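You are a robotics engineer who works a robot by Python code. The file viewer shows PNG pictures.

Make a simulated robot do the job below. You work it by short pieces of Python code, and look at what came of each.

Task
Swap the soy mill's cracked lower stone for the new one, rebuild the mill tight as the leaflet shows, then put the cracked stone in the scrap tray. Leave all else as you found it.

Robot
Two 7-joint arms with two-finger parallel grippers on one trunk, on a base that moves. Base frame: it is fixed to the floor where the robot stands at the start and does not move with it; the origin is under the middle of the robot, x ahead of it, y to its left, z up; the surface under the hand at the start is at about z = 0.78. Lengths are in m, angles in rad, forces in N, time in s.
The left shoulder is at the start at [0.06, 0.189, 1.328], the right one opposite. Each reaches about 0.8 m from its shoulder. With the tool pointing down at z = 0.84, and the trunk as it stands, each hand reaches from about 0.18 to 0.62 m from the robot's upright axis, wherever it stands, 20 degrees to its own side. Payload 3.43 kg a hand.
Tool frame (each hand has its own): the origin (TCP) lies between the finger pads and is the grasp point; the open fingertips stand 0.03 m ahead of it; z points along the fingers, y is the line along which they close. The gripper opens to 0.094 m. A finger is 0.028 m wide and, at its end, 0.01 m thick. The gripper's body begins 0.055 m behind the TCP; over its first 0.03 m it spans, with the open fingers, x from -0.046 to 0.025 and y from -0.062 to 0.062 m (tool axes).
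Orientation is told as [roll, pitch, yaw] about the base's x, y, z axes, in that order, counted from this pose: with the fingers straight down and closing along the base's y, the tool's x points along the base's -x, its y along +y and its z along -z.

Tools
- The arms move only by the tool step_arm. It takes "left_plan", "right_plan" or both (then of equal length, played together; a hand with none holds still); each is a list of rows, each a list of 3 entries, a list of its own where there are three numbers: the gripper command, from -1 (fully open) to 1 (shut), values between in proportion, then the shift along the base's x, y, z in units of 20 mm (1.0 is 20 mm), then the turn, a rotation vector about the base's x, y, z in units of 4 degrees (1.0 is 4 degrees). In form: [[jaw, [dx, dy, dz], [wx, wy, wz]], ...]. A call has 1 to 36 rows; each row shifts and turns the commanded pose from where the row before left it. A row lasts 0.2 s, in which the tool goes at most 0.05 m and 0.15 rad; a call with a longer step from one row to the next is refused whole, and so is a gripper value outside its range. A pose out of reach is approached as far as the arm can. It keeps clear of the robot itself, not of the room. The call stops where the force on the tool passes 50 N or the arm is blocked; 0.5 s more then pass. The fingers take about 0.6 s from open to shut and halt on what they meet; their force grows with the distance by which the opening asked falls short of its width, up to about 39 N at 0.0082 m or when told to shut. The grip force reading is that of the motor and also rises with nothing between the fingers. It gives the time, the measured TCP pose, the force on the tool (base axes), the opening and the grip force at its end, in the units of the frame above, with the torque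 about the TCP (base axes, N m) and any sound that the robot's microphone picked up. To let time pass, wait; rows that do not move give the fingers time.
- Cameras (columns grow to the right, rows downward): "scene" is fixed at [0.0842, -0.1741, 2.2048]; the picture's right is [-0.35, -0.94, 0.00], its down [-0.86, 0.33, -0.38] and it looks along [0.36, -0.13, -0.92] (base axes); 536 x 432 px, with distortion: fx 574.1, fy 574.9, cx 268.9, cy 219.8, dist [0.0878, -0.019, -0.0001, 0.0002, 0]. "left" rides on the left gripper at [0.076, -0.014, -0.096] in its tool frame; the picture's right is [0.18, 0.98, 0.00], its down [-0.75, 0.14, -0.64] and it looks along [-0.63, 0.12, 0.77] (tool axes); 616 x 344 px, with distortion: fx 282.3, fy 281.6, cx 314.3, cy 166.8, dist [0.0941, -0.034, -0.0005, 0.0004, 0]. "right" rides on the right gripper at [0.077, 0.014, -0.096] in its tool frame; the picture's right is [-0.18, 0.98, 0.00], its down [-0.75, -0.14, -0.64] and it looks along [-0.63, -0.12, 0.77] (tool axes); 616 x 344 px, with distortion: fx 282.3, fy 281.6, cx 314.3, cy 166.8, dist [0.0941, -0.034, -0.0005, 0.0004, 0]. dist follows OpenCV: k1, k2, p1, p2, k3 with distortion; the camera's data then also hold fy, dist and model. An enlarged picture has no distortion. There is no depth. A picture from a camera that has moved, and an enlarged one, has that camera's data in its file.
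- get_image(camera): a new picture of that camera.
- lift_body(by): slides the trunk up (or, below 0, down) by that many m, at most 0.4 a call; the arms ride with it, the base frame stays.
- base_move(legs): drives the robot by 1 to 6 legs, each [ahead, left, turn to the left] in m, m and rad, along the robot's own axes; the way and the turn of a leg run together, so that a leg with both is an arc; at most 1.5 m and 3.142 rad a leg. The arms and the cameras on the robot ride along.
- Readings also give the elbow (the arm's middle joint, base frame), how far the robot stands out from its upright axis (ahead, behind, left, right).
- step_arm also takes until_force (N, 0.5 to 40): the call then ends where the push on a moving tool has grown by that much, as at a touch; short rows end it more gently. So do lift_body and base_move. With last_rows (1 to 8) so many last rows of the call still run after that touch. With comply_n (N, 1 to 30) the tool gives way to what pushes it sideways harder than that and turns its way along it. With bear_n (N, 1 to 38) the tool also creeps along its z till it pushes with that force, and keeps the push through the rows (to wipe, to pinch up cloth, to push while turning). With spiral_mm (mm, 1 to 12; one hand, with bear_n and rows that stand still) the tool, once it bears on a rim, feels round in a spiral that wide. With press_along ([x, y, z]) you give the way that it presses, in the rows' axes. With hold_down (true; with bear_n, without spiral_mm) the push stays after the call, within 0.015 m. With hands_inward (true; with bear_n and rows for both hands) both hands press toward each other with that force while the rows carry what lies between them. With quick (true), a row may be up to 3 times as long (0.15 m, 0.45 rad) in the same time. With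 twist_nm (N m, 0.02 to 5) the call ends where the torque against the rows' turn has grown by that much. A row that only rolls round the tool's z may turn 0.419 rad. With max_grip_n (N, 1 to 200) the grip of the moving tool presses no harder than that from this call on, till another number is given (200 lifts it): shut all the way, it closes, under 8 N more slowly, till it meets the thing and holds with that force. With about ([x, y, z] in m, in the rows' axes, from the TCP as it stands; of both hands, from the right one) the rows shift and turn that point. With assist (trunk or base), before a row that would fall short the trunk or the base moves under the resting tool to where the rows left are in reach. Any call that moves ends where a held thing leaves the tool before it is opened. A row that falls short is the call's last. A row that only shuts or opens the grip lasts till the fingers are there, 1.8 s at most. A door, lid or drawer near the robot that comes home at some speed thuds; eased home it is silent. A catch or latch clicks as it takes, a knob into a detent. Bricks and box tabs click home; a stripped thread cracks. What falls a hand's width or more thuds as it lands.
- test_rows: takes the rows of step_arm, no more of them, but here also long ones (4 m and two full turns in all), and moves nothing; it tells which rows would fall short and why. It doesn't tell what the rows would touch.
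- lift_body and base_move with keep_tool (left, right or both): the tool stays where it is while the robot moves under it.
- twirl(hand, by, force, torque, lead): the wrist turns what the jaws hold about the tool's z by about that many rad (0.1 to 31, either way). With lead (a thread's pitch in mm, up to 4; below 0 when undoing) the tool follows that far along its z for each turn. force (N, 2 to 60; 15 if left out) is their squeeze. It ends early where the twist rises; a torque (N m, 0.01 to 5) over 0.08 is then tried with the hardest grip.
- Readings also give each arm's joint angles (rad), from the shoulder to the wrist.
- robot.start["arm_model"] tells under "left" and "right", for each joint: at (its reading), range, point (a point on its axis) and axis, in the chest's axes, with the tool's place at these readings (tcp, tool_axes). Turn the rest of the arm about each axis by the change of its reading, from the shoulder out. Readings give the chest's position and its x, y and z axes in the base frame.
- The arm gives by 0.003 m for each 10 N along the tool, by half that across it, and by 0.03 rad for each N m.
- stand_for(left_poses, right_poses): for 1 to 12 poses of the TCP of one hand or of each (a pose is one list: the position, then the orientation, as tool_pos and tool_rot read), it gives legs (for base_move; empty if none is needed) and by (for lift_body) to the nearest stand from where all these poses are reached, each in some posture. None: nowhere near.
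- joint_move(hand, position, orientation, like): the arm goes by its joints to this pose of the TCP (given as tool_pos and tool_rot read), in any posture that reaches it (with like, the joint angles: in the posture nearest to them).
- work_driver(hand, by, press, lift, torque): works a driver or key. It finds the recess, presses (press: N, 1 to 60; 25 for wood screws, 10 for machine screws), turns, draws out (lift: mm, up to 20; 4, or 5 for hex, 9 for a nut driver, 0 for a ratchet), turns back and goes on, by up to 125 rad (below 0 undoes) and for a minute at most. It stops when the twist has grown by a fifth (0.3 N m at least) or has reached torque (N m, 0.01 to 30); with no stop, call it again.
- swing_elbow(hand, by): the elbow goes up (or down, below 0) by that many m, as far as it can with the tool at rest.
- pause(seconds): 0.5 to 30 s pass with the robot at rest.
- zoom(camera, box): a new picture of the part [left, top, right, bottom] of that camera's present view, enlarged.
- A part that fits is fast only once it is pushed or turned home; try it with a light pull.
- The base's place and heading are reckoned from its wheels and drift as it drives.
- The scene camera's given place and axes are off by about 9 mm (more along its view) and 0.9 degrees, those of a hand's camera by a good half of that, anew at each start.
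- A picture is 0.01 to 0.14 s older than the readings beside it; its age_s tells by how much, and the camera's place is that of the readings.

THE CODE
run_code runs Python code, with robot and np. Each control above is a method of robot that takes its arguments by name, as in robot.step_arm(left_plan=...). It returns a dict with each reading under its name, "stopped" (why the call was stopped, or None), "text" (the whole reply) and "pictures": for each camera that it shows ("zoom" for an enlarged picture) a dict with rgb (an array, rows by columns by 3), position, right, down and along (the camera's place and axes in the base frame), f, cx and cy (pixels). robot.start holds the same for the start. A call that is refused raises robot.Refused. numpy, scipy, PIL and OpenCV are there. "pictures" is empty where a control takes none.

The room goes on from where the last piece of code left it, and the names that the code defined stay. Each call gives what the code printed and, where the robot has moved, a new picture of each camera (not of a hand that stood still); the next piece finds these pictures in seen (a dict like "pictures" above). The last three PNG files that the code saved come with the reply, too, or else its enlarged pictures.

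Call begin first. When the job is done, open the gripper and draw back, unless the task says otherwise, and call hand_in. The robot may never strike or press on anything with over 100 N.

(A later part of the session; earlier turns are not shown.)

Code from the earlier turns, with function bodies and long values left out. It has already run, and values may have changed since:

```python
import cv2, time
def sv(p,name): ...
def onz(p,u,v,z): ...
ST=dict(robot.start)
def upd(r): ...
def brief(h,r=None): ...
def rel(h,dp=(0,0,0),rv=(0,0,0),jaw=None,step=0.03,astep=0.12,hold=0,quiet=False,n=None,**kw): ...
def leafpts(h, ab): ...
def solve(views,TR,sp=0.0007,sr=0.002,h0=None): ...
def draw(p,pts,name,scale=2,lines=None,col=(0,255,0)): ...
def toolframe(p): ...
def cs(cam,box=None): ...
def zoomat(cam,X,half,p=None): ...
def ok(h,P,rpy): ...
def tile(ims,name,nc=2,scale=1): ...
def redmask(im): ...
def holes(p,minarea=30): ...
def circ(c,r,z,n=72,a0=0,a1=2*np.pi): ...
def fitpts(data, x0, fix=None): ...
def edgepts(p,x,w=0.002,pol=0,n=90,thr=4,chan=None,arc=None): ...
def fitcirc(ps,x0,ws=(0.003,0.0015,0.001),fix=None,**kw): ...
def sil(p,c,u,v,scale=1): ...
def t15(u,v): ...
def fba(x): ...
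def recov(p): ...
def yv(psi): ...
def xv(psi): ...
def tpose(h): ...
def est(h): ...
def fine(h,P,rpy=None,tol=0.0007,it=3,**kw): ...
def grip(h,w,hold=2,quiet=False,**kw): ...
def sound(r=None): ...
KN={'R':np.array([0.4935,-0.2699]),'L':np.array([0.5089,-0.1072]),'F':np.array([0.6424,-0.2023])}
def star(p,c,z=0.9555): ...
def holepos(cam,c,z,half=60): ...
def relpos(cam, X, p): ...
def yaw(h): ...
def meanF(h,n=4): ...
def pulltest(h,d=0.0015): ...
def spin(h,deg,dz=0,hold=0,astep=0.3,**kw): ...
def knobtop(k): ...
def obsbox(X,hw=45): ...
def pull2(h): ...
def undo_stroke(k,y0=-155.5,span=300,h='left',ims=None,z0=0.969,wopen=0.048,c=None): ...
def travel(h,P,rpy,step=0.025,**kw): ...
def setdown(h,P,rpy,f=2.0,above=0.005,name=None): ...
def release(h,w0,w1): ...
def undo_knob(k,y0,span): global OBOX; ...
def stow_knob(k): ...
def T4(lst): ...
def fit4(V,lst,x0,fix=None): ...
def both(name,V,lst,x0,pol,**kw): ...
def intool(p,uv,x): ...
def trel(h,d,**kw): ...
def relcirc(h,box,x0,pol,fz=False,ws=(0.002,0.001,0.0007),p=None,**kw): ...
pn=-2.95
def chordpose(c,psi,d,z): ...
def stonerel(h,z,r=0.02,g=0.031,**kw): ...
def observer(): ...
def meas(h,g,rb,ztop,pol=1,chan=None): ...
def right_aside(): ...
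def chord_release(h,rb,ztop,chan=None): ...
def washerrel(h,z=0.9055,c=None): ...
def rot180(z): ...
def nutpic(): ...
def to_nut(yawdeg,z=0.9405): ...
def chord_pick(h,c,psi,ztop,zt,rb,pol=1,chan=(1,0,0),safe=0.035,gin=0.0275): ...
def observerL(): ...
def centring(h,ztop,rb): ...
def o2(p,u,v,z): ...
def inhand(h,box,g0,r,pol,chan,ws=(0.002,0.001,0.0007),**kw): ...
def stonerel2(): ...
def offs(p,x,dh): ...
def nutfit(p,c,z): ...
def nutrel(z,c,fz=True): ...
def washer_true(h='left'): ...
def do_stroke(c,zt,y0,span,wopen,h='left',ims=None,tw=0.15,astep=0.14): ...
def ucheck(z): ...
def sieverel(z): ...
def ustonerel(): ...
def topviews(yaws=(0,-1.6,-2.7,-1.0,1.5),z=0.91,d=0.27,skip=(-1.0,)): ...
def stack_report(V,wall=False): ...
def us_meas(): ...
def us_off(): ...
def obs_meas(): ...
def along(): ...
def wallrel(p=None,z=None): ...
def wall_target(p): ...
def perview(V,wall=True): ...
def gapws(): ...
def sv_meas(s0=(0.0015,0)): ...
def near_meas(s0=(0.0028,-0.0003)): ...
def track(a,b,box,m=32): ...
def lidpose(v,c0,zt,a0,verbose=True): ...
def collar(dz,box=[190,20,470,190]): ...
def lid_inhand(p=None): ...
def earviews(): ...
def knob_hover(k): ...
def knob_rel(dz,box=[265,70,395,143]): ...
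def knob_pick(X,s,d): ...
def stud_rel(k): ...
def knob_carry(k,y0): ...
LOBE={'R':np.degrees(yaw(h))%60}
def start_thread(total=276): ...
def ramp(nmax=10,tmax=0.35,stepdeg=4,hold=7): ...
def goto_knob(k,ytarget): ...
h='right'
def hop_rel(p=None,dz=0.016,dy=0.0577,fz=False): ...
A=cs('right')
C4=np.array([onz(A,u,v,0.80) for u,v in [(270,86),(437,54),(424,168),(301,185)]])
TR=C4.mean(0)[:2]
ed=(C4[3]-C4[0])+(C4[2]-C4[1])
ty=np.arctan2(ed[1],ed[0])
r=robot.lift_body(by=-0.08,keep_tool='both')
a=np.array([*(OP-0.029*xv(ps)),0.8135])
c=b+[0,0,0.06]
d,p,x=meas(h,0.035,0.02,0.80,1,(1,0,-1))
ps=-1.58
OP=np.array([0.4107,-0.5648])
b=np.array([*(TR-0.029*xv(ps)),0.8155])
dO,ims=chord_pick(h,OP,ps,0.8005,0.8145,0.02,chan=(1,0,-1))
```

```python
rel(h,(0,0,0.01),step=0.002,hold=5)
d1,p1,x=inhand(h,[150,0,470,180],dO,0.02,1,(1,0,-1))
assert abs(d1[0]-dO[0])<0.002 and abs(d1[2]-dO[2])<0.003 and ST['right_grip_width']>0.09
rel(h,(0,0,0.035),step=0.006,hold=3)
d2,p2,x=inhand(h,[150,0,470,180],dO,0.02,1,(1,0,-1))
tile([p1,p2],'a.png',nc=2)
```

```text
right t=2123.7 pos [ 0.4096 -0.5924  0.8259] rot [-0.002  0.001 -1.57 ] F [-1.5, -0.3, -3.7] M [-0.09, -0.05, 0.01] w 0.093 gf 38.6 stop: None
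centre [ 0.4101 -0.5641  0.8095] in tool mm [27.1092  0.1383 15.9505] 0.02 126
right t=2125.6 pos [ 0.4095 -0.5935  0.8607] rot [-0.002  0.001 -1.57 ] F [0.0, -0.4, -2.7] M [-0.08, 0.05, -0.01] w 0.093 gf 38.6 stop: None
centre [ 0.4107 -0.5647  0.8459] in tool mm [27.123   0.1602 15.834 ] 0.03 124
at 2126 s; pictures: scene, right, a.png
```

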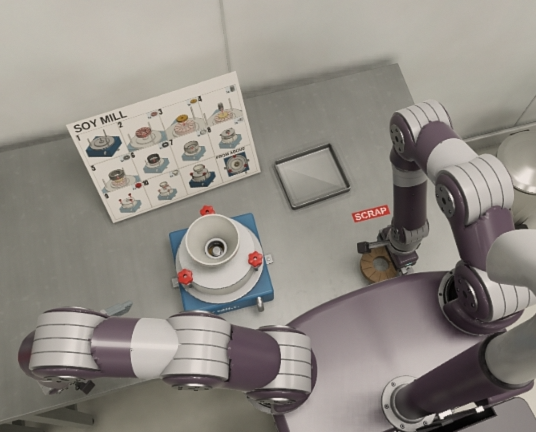

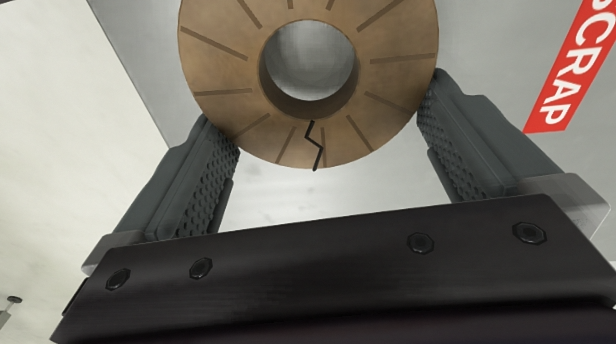

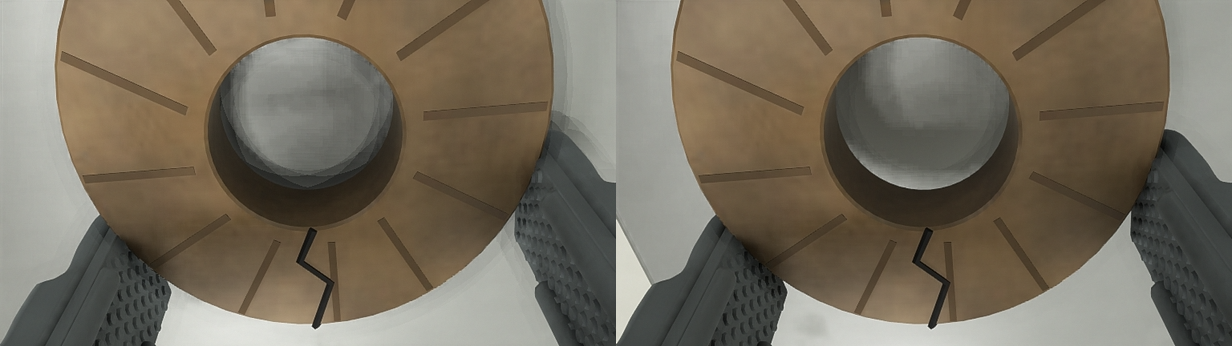

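```python
b=np.array([*(TR-0.0271*xv(ps)),0.865])
travel(h,b,(0,0,ps),step=0.012,hold=2)
brief(h)
d2,p2,x=inhand(h,[150,0,470,180],dO,0.02,1,(1,0,-1))
p=cs('right')
draw(p,[],'a.png',2,[np.vstack([C4,C4[:1]]),circ(x,0.05,0.783)])
```

```text
right t=2131.5 pos [ 0.7195 -0.5325  0.8648] rot [ 0.008  0.002 -1.58 ] F [-0.6, -0.3, -2.7] M [-0.05, -0.01, 0.01] w 0.093 gf 39.1 stop: None
centre [ 0.7211 -0.5054  0.8498] in tool mm [27.0921  0.1467 16.0606] 0.03 130
at 2132 s; pictures: scene, right, a.png
```

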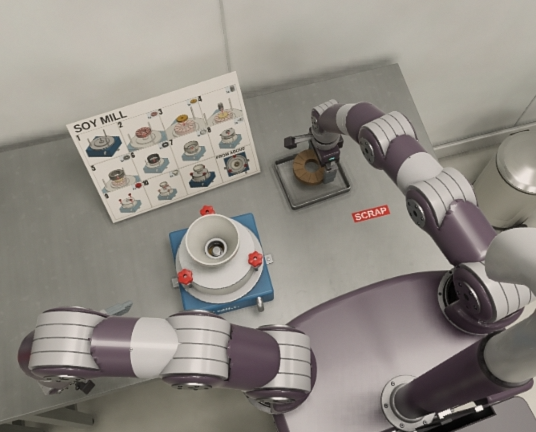

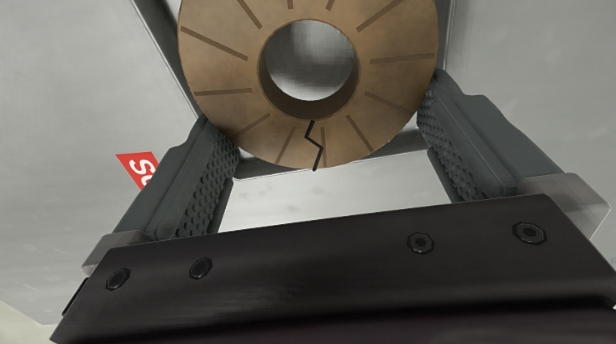

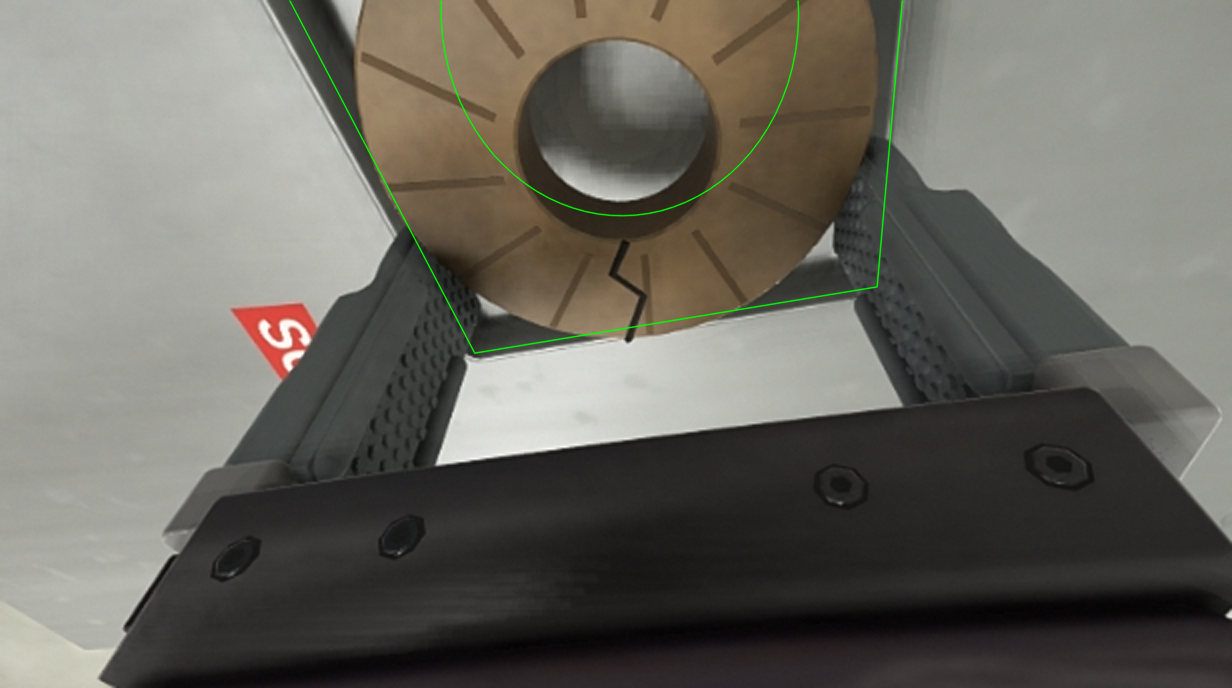

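```python
rel(h,(-0.003,-0.001,0),quiet=True)
r=rel(h,(0,0,-0.038),step=0.004,until_force=3,hold=1);assert not r['stopped']
r=rel(h,(0,0,-0.015),step=0.001,until_force=2.5)
print(est(h),meanF(h))
tile([cs('right'),cs('scene',[250,120,380,225])],'a.png',nc=2)
```

```text
right t=2134.8 pos [ 0.717  -0.5331  0.8263] rot [ 0.008  0.002 -1.58 ] F [-0.2, -0.6, -3.2] M [-0.06, 0.02, 0.01] w 0.093 gf 38.6 stop: None
right t=2137.3 pos [ 0.7178 -0.5339  0.8203] rot [ 0.005  0.002 -1.578] F [-0.6, -0.9, -3.1] M [-0.1, 0.03, -0.01] w 0.093 gf 38.9 stop: stopped in row 10 (right hand): the force on the tool changed by as much as was asked; the commanded pose now lies on the row's line, as far along as the tool got
[ 0.7187 -0.5338  0.8203] (array([ 0. ,  0.2, -2. ]), array([-0.07,  0.02, -0.03]))
at 2138 s; pictures: scene, right, a.png
```

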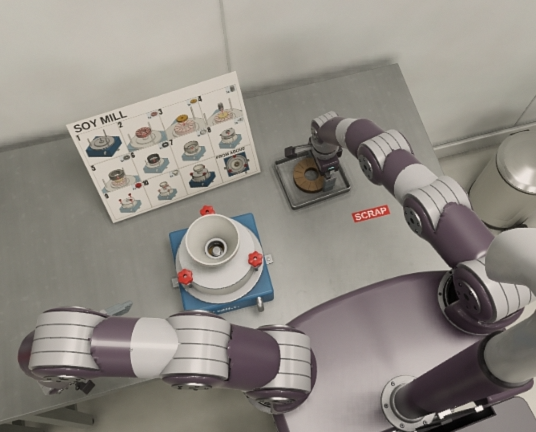

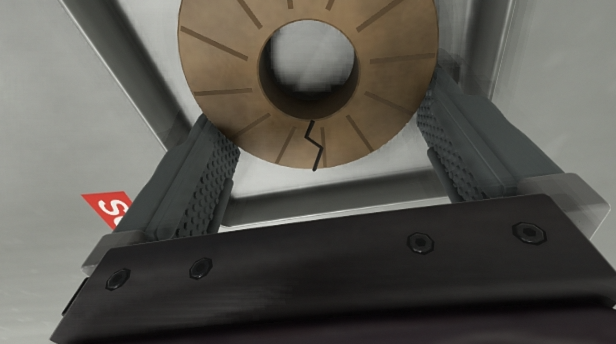

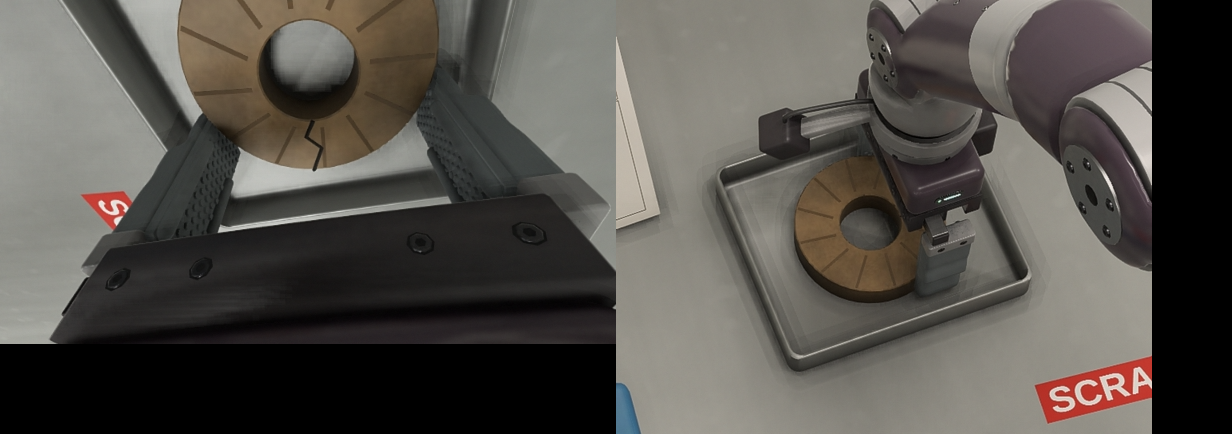

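```python
rel(h,(0,0,-0.0006),hold=3)
d,p,x=chord_release(h,0.02,0.804,chan=(1,0,-1))
print([s for s in sound() if 'joints' not in s])
r=rel(h,(-0.02,0,0.10),step=0.015)
tile([p,cs('right'),cs('scene',[250,120,380,225])],'a.png',nc=2)
```

```text
right t=2139.0 pos [ 0.7179 -0.5339  0.8203] rot [ 0.004  0.    -1.579] F [0.8, -0.1, -0.9] M [-0.09, 0.1, 0.02] w 0.093 gf 38.9 stop: None
centre [ 0.7184 -0.5056  0.8039] in tool mm [34.9419  0.3339 49.3024] 0.04 122
[]
right t=2145.6 pos [ 0.6993 -0.5427  0.9542] rot [ 0.002 -0.001 -1.58 ] F [0.3, 1.0, -0.3] M [-0.02, -0.02, -0.02] w 0.094 gf 0.0 stop: None
at 2146 s; pictures: scene, right, a.png
```

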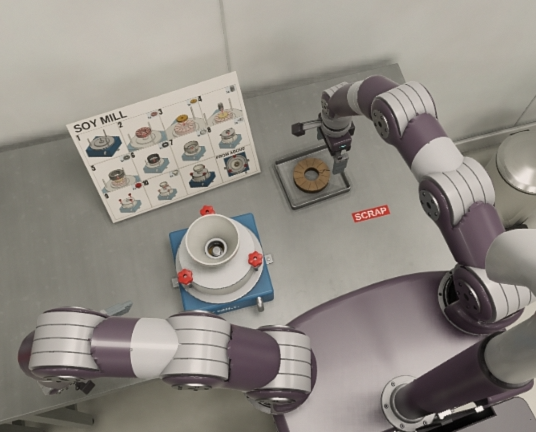

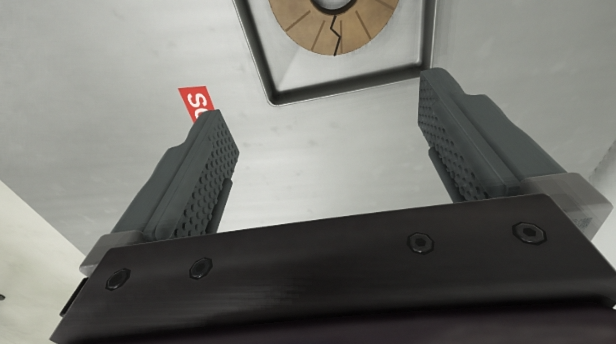

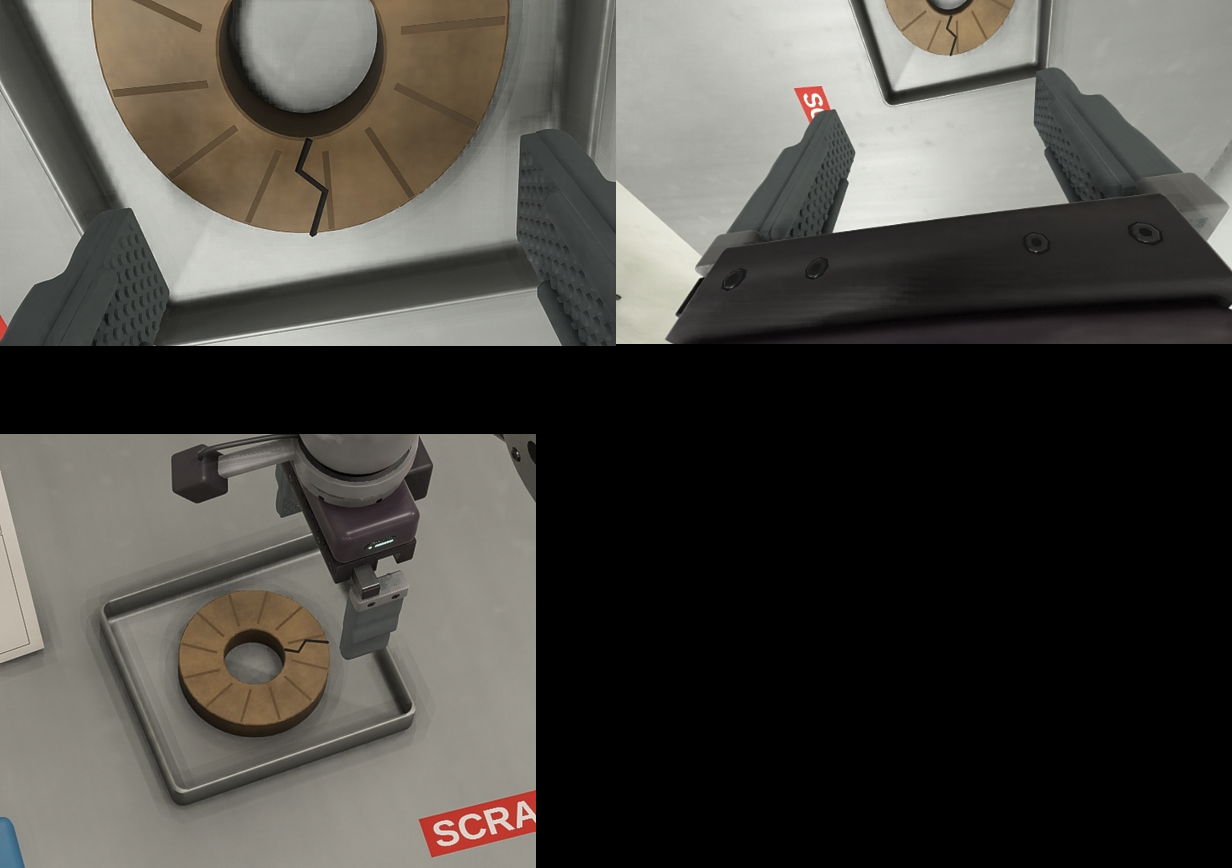

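```python
travel('right',(0.55,-0.66,1.06),(0,0,-0.5),jaw=-1)
travel('right',(0.45,-0.76,1.08),(0,0,0),jaw=-1)
r=robot.pause(seconds=3);upd(r)
sc=cs('scene');s0=robot.start['pictures']['scene']
tile([s0['rgb'],sc['rgb']],'a.png',nc=2,scale=1.3)
z1=cs('scene',[155,185,290,325]);z2=cs('scene',[60,65,270,230])
tile([z1,z2],'b.png',nc=2,scale=1.3)
sv(cs('left',[200,0,440,190])['rgb'],'c.png')
for k in 'RLF':
    p=zoomat('left',(*KN[k],0.95),25);print(k,star(p,KN[k]),LOBE[k])
brief('left');brief('right')
```

```text
R [4.1853 0.0168 0.0016] 36.153636872754944
L [39.8777  0.0182  0.0005] 47.38360965731908
F [21.18    0.0177  0.0022] 3.3804509912718568
left t=2152.8 pos [0.4121 0.0101 1.036 ] rot [ 0.003 -0.75  -1.092] F [-0.2, 0.3, -0.3] M [0.01, -0.03, -0.02] w 0.0942 gf 0.0 stop: None
right t=2152.8 pos [ 0.4481 -0.7604  1.079 ] rot [0.001 0.006 0.002] F [0.0, -0.5, 0.1] M [-0.03, 0.02, 0.02] w 0.094 gf 0.0 stop: None
at 2153 s; pictures: scene, right, a.png, b.png, c.png
```

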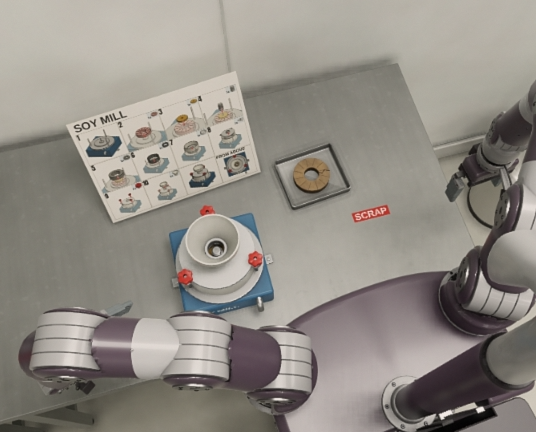

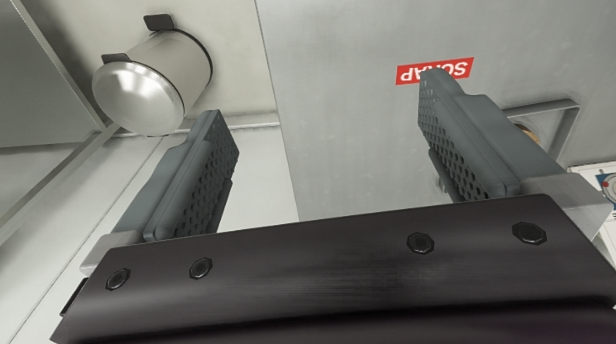

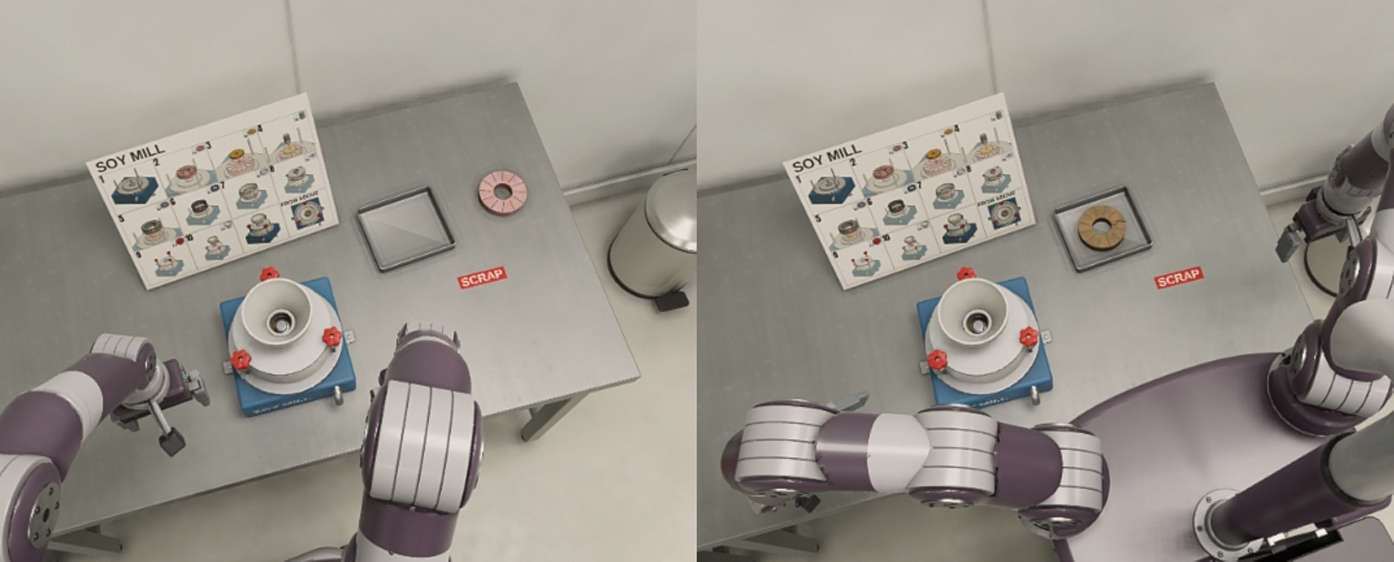

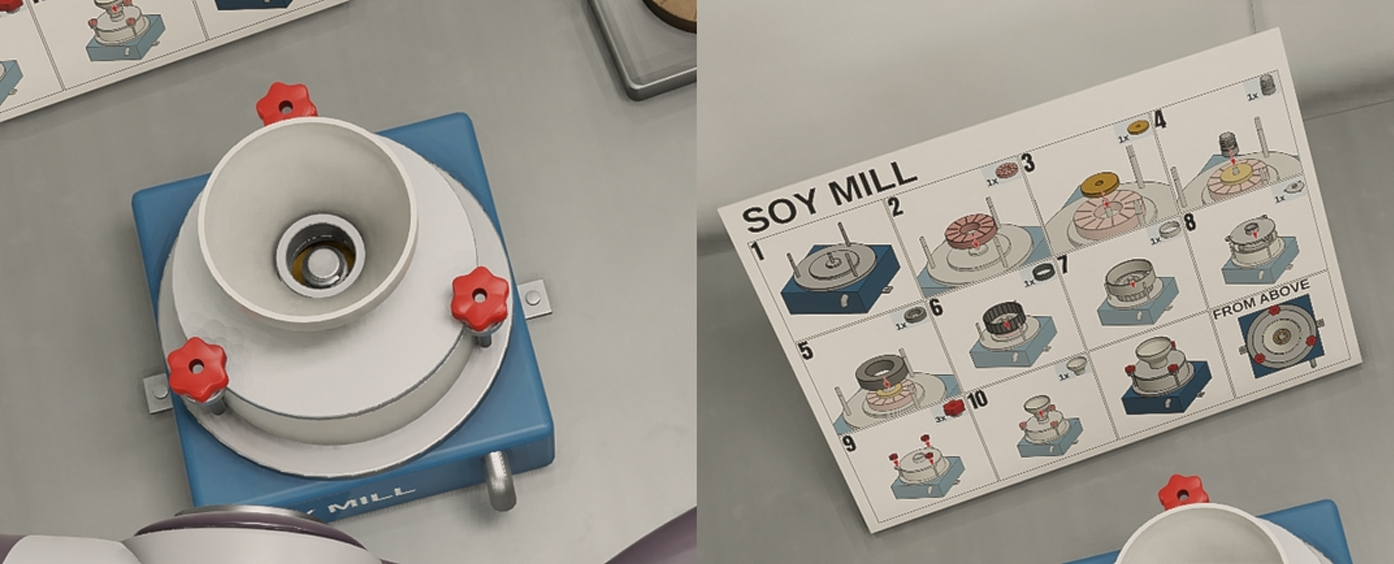

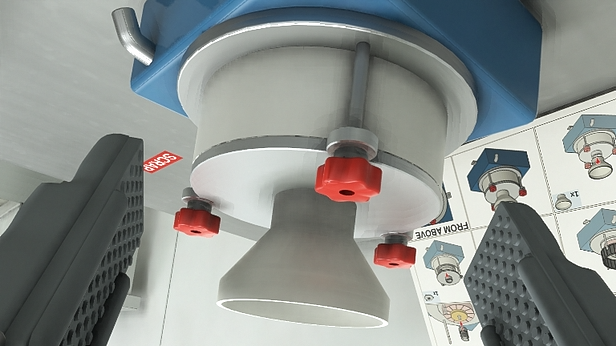

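```python
ims=[]
for k,(u,v) in {'R':(255,260),'L':(184,277),'F':(207,211)}.items():
    p=cs('scene',[u-20,v-16,u+20,v+16])
    hs=np.array(holes(p));j=np.argmin(np.hypot(hs[:,0]-p['rgb'].shape[1]/2,hs[:,1]-p['rgb'].shape[0]/2))
    X=onz(p,hs[j,0],hs[j,1],0.9566)
    print(k,X,star(p,X[:2]),'left at %.1f'%LOBE[k])
    ims.append(draw(p,[(*(X[:2]+0.018*np.array([np.cos(a),np.sin(a)])),0.9555) for a in np.radians(LOBE[k]+60*np.arange(6))],None,1))
tile(ims,'a.png',nc=3,scale=0.8)
```

```text
R [ 0.4909 -0.2935  0.9566] [35.687   0.0165  0.0015] left at 36.2
L [ 0.5071 -0.131   0.9566] [47.5657  0.0166  0.0016] left at 47.4
F [ 0.6396 -0.2273  0.9566] [4.8391 0.0166 0.0016] left at 3.4
at 2153 s; pictures: a.png
```

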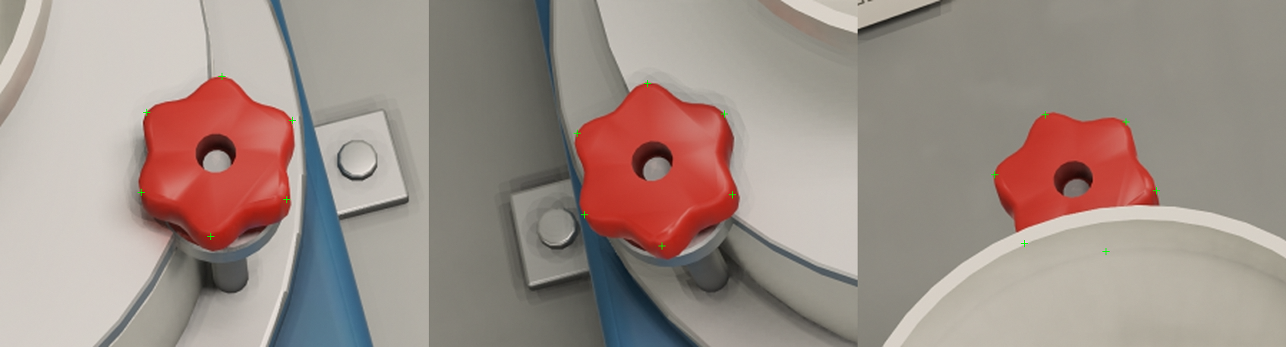

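```python
travel('left',(0.41,0.08,1.08),(0,-0.3,-0.5),jaw=-1)
travel('left',(0.42,0.10,1.09),(0,0,0),jaw=-1,hold=2)
brief('left');brief('right')
sv(cv2.resize(cs('scene')['rgb'],None,fx=2,fy=2,interpolation=cv2.INTER_CUBIC),'a.png')
```

```text
left t=2156.8 pos [0.419  0.0991 1.0895] rot [ 0.008  0.002 -0.002] F [0.3, 0.5, 0.1] M [-0.04, -0.02, 0.01] w 0.0942 gf 0.1 stop: None
right t=2156.8 pos [ 0.4481 -0.7606  1.0789] rot [0.001 0.007 0.003] F [0.2, -0.6, 0.5] M [0.03, 0.03, 0.0] w 0.094 gf 0.0 stop: None
at 2157 s; pictures: scene, left, a.png
```

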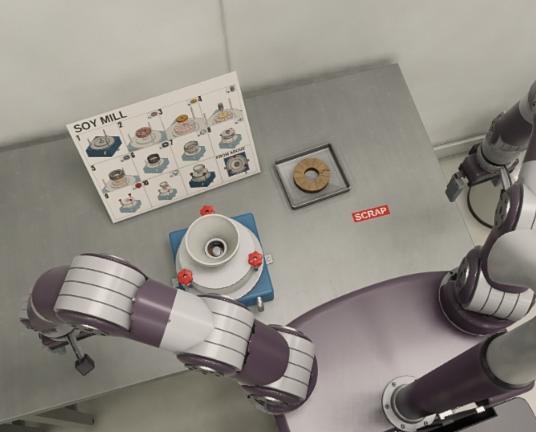

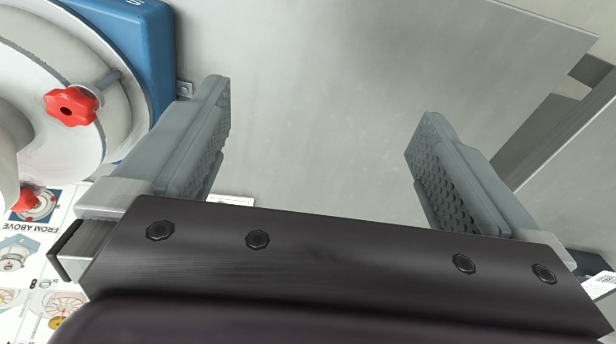

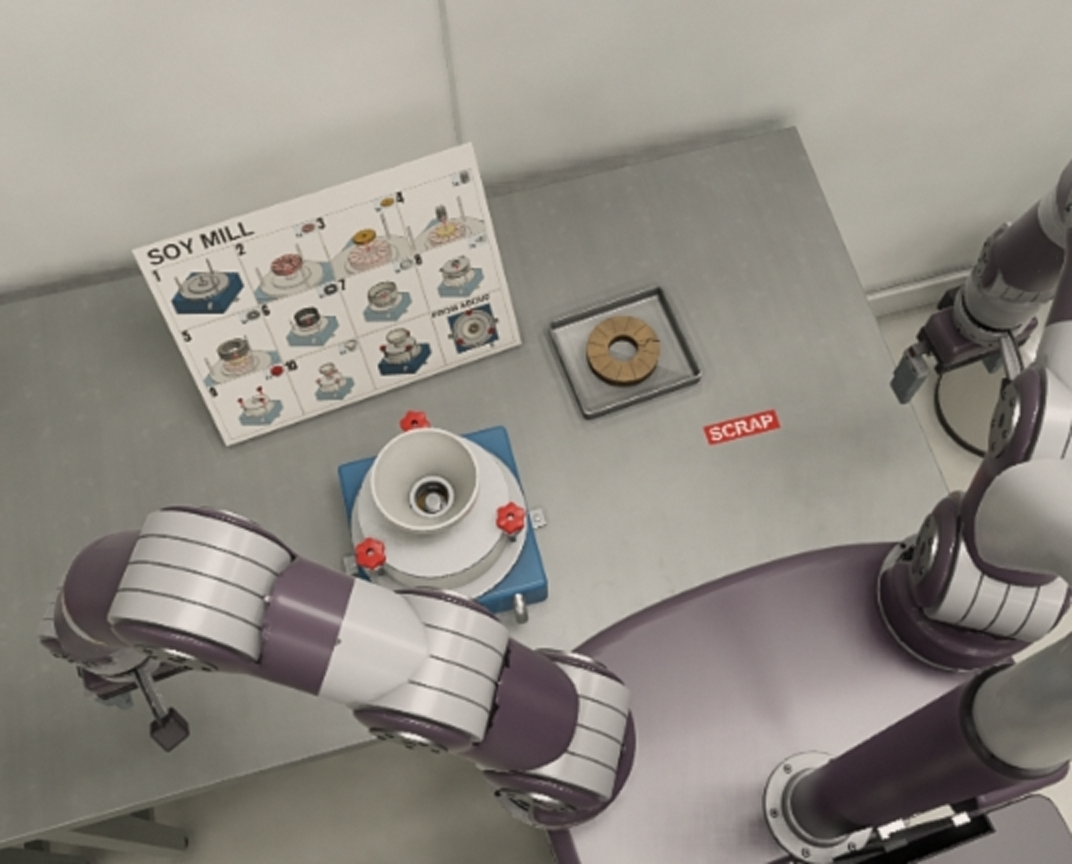

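Request:
hand_in()

```text
Handed in.
```

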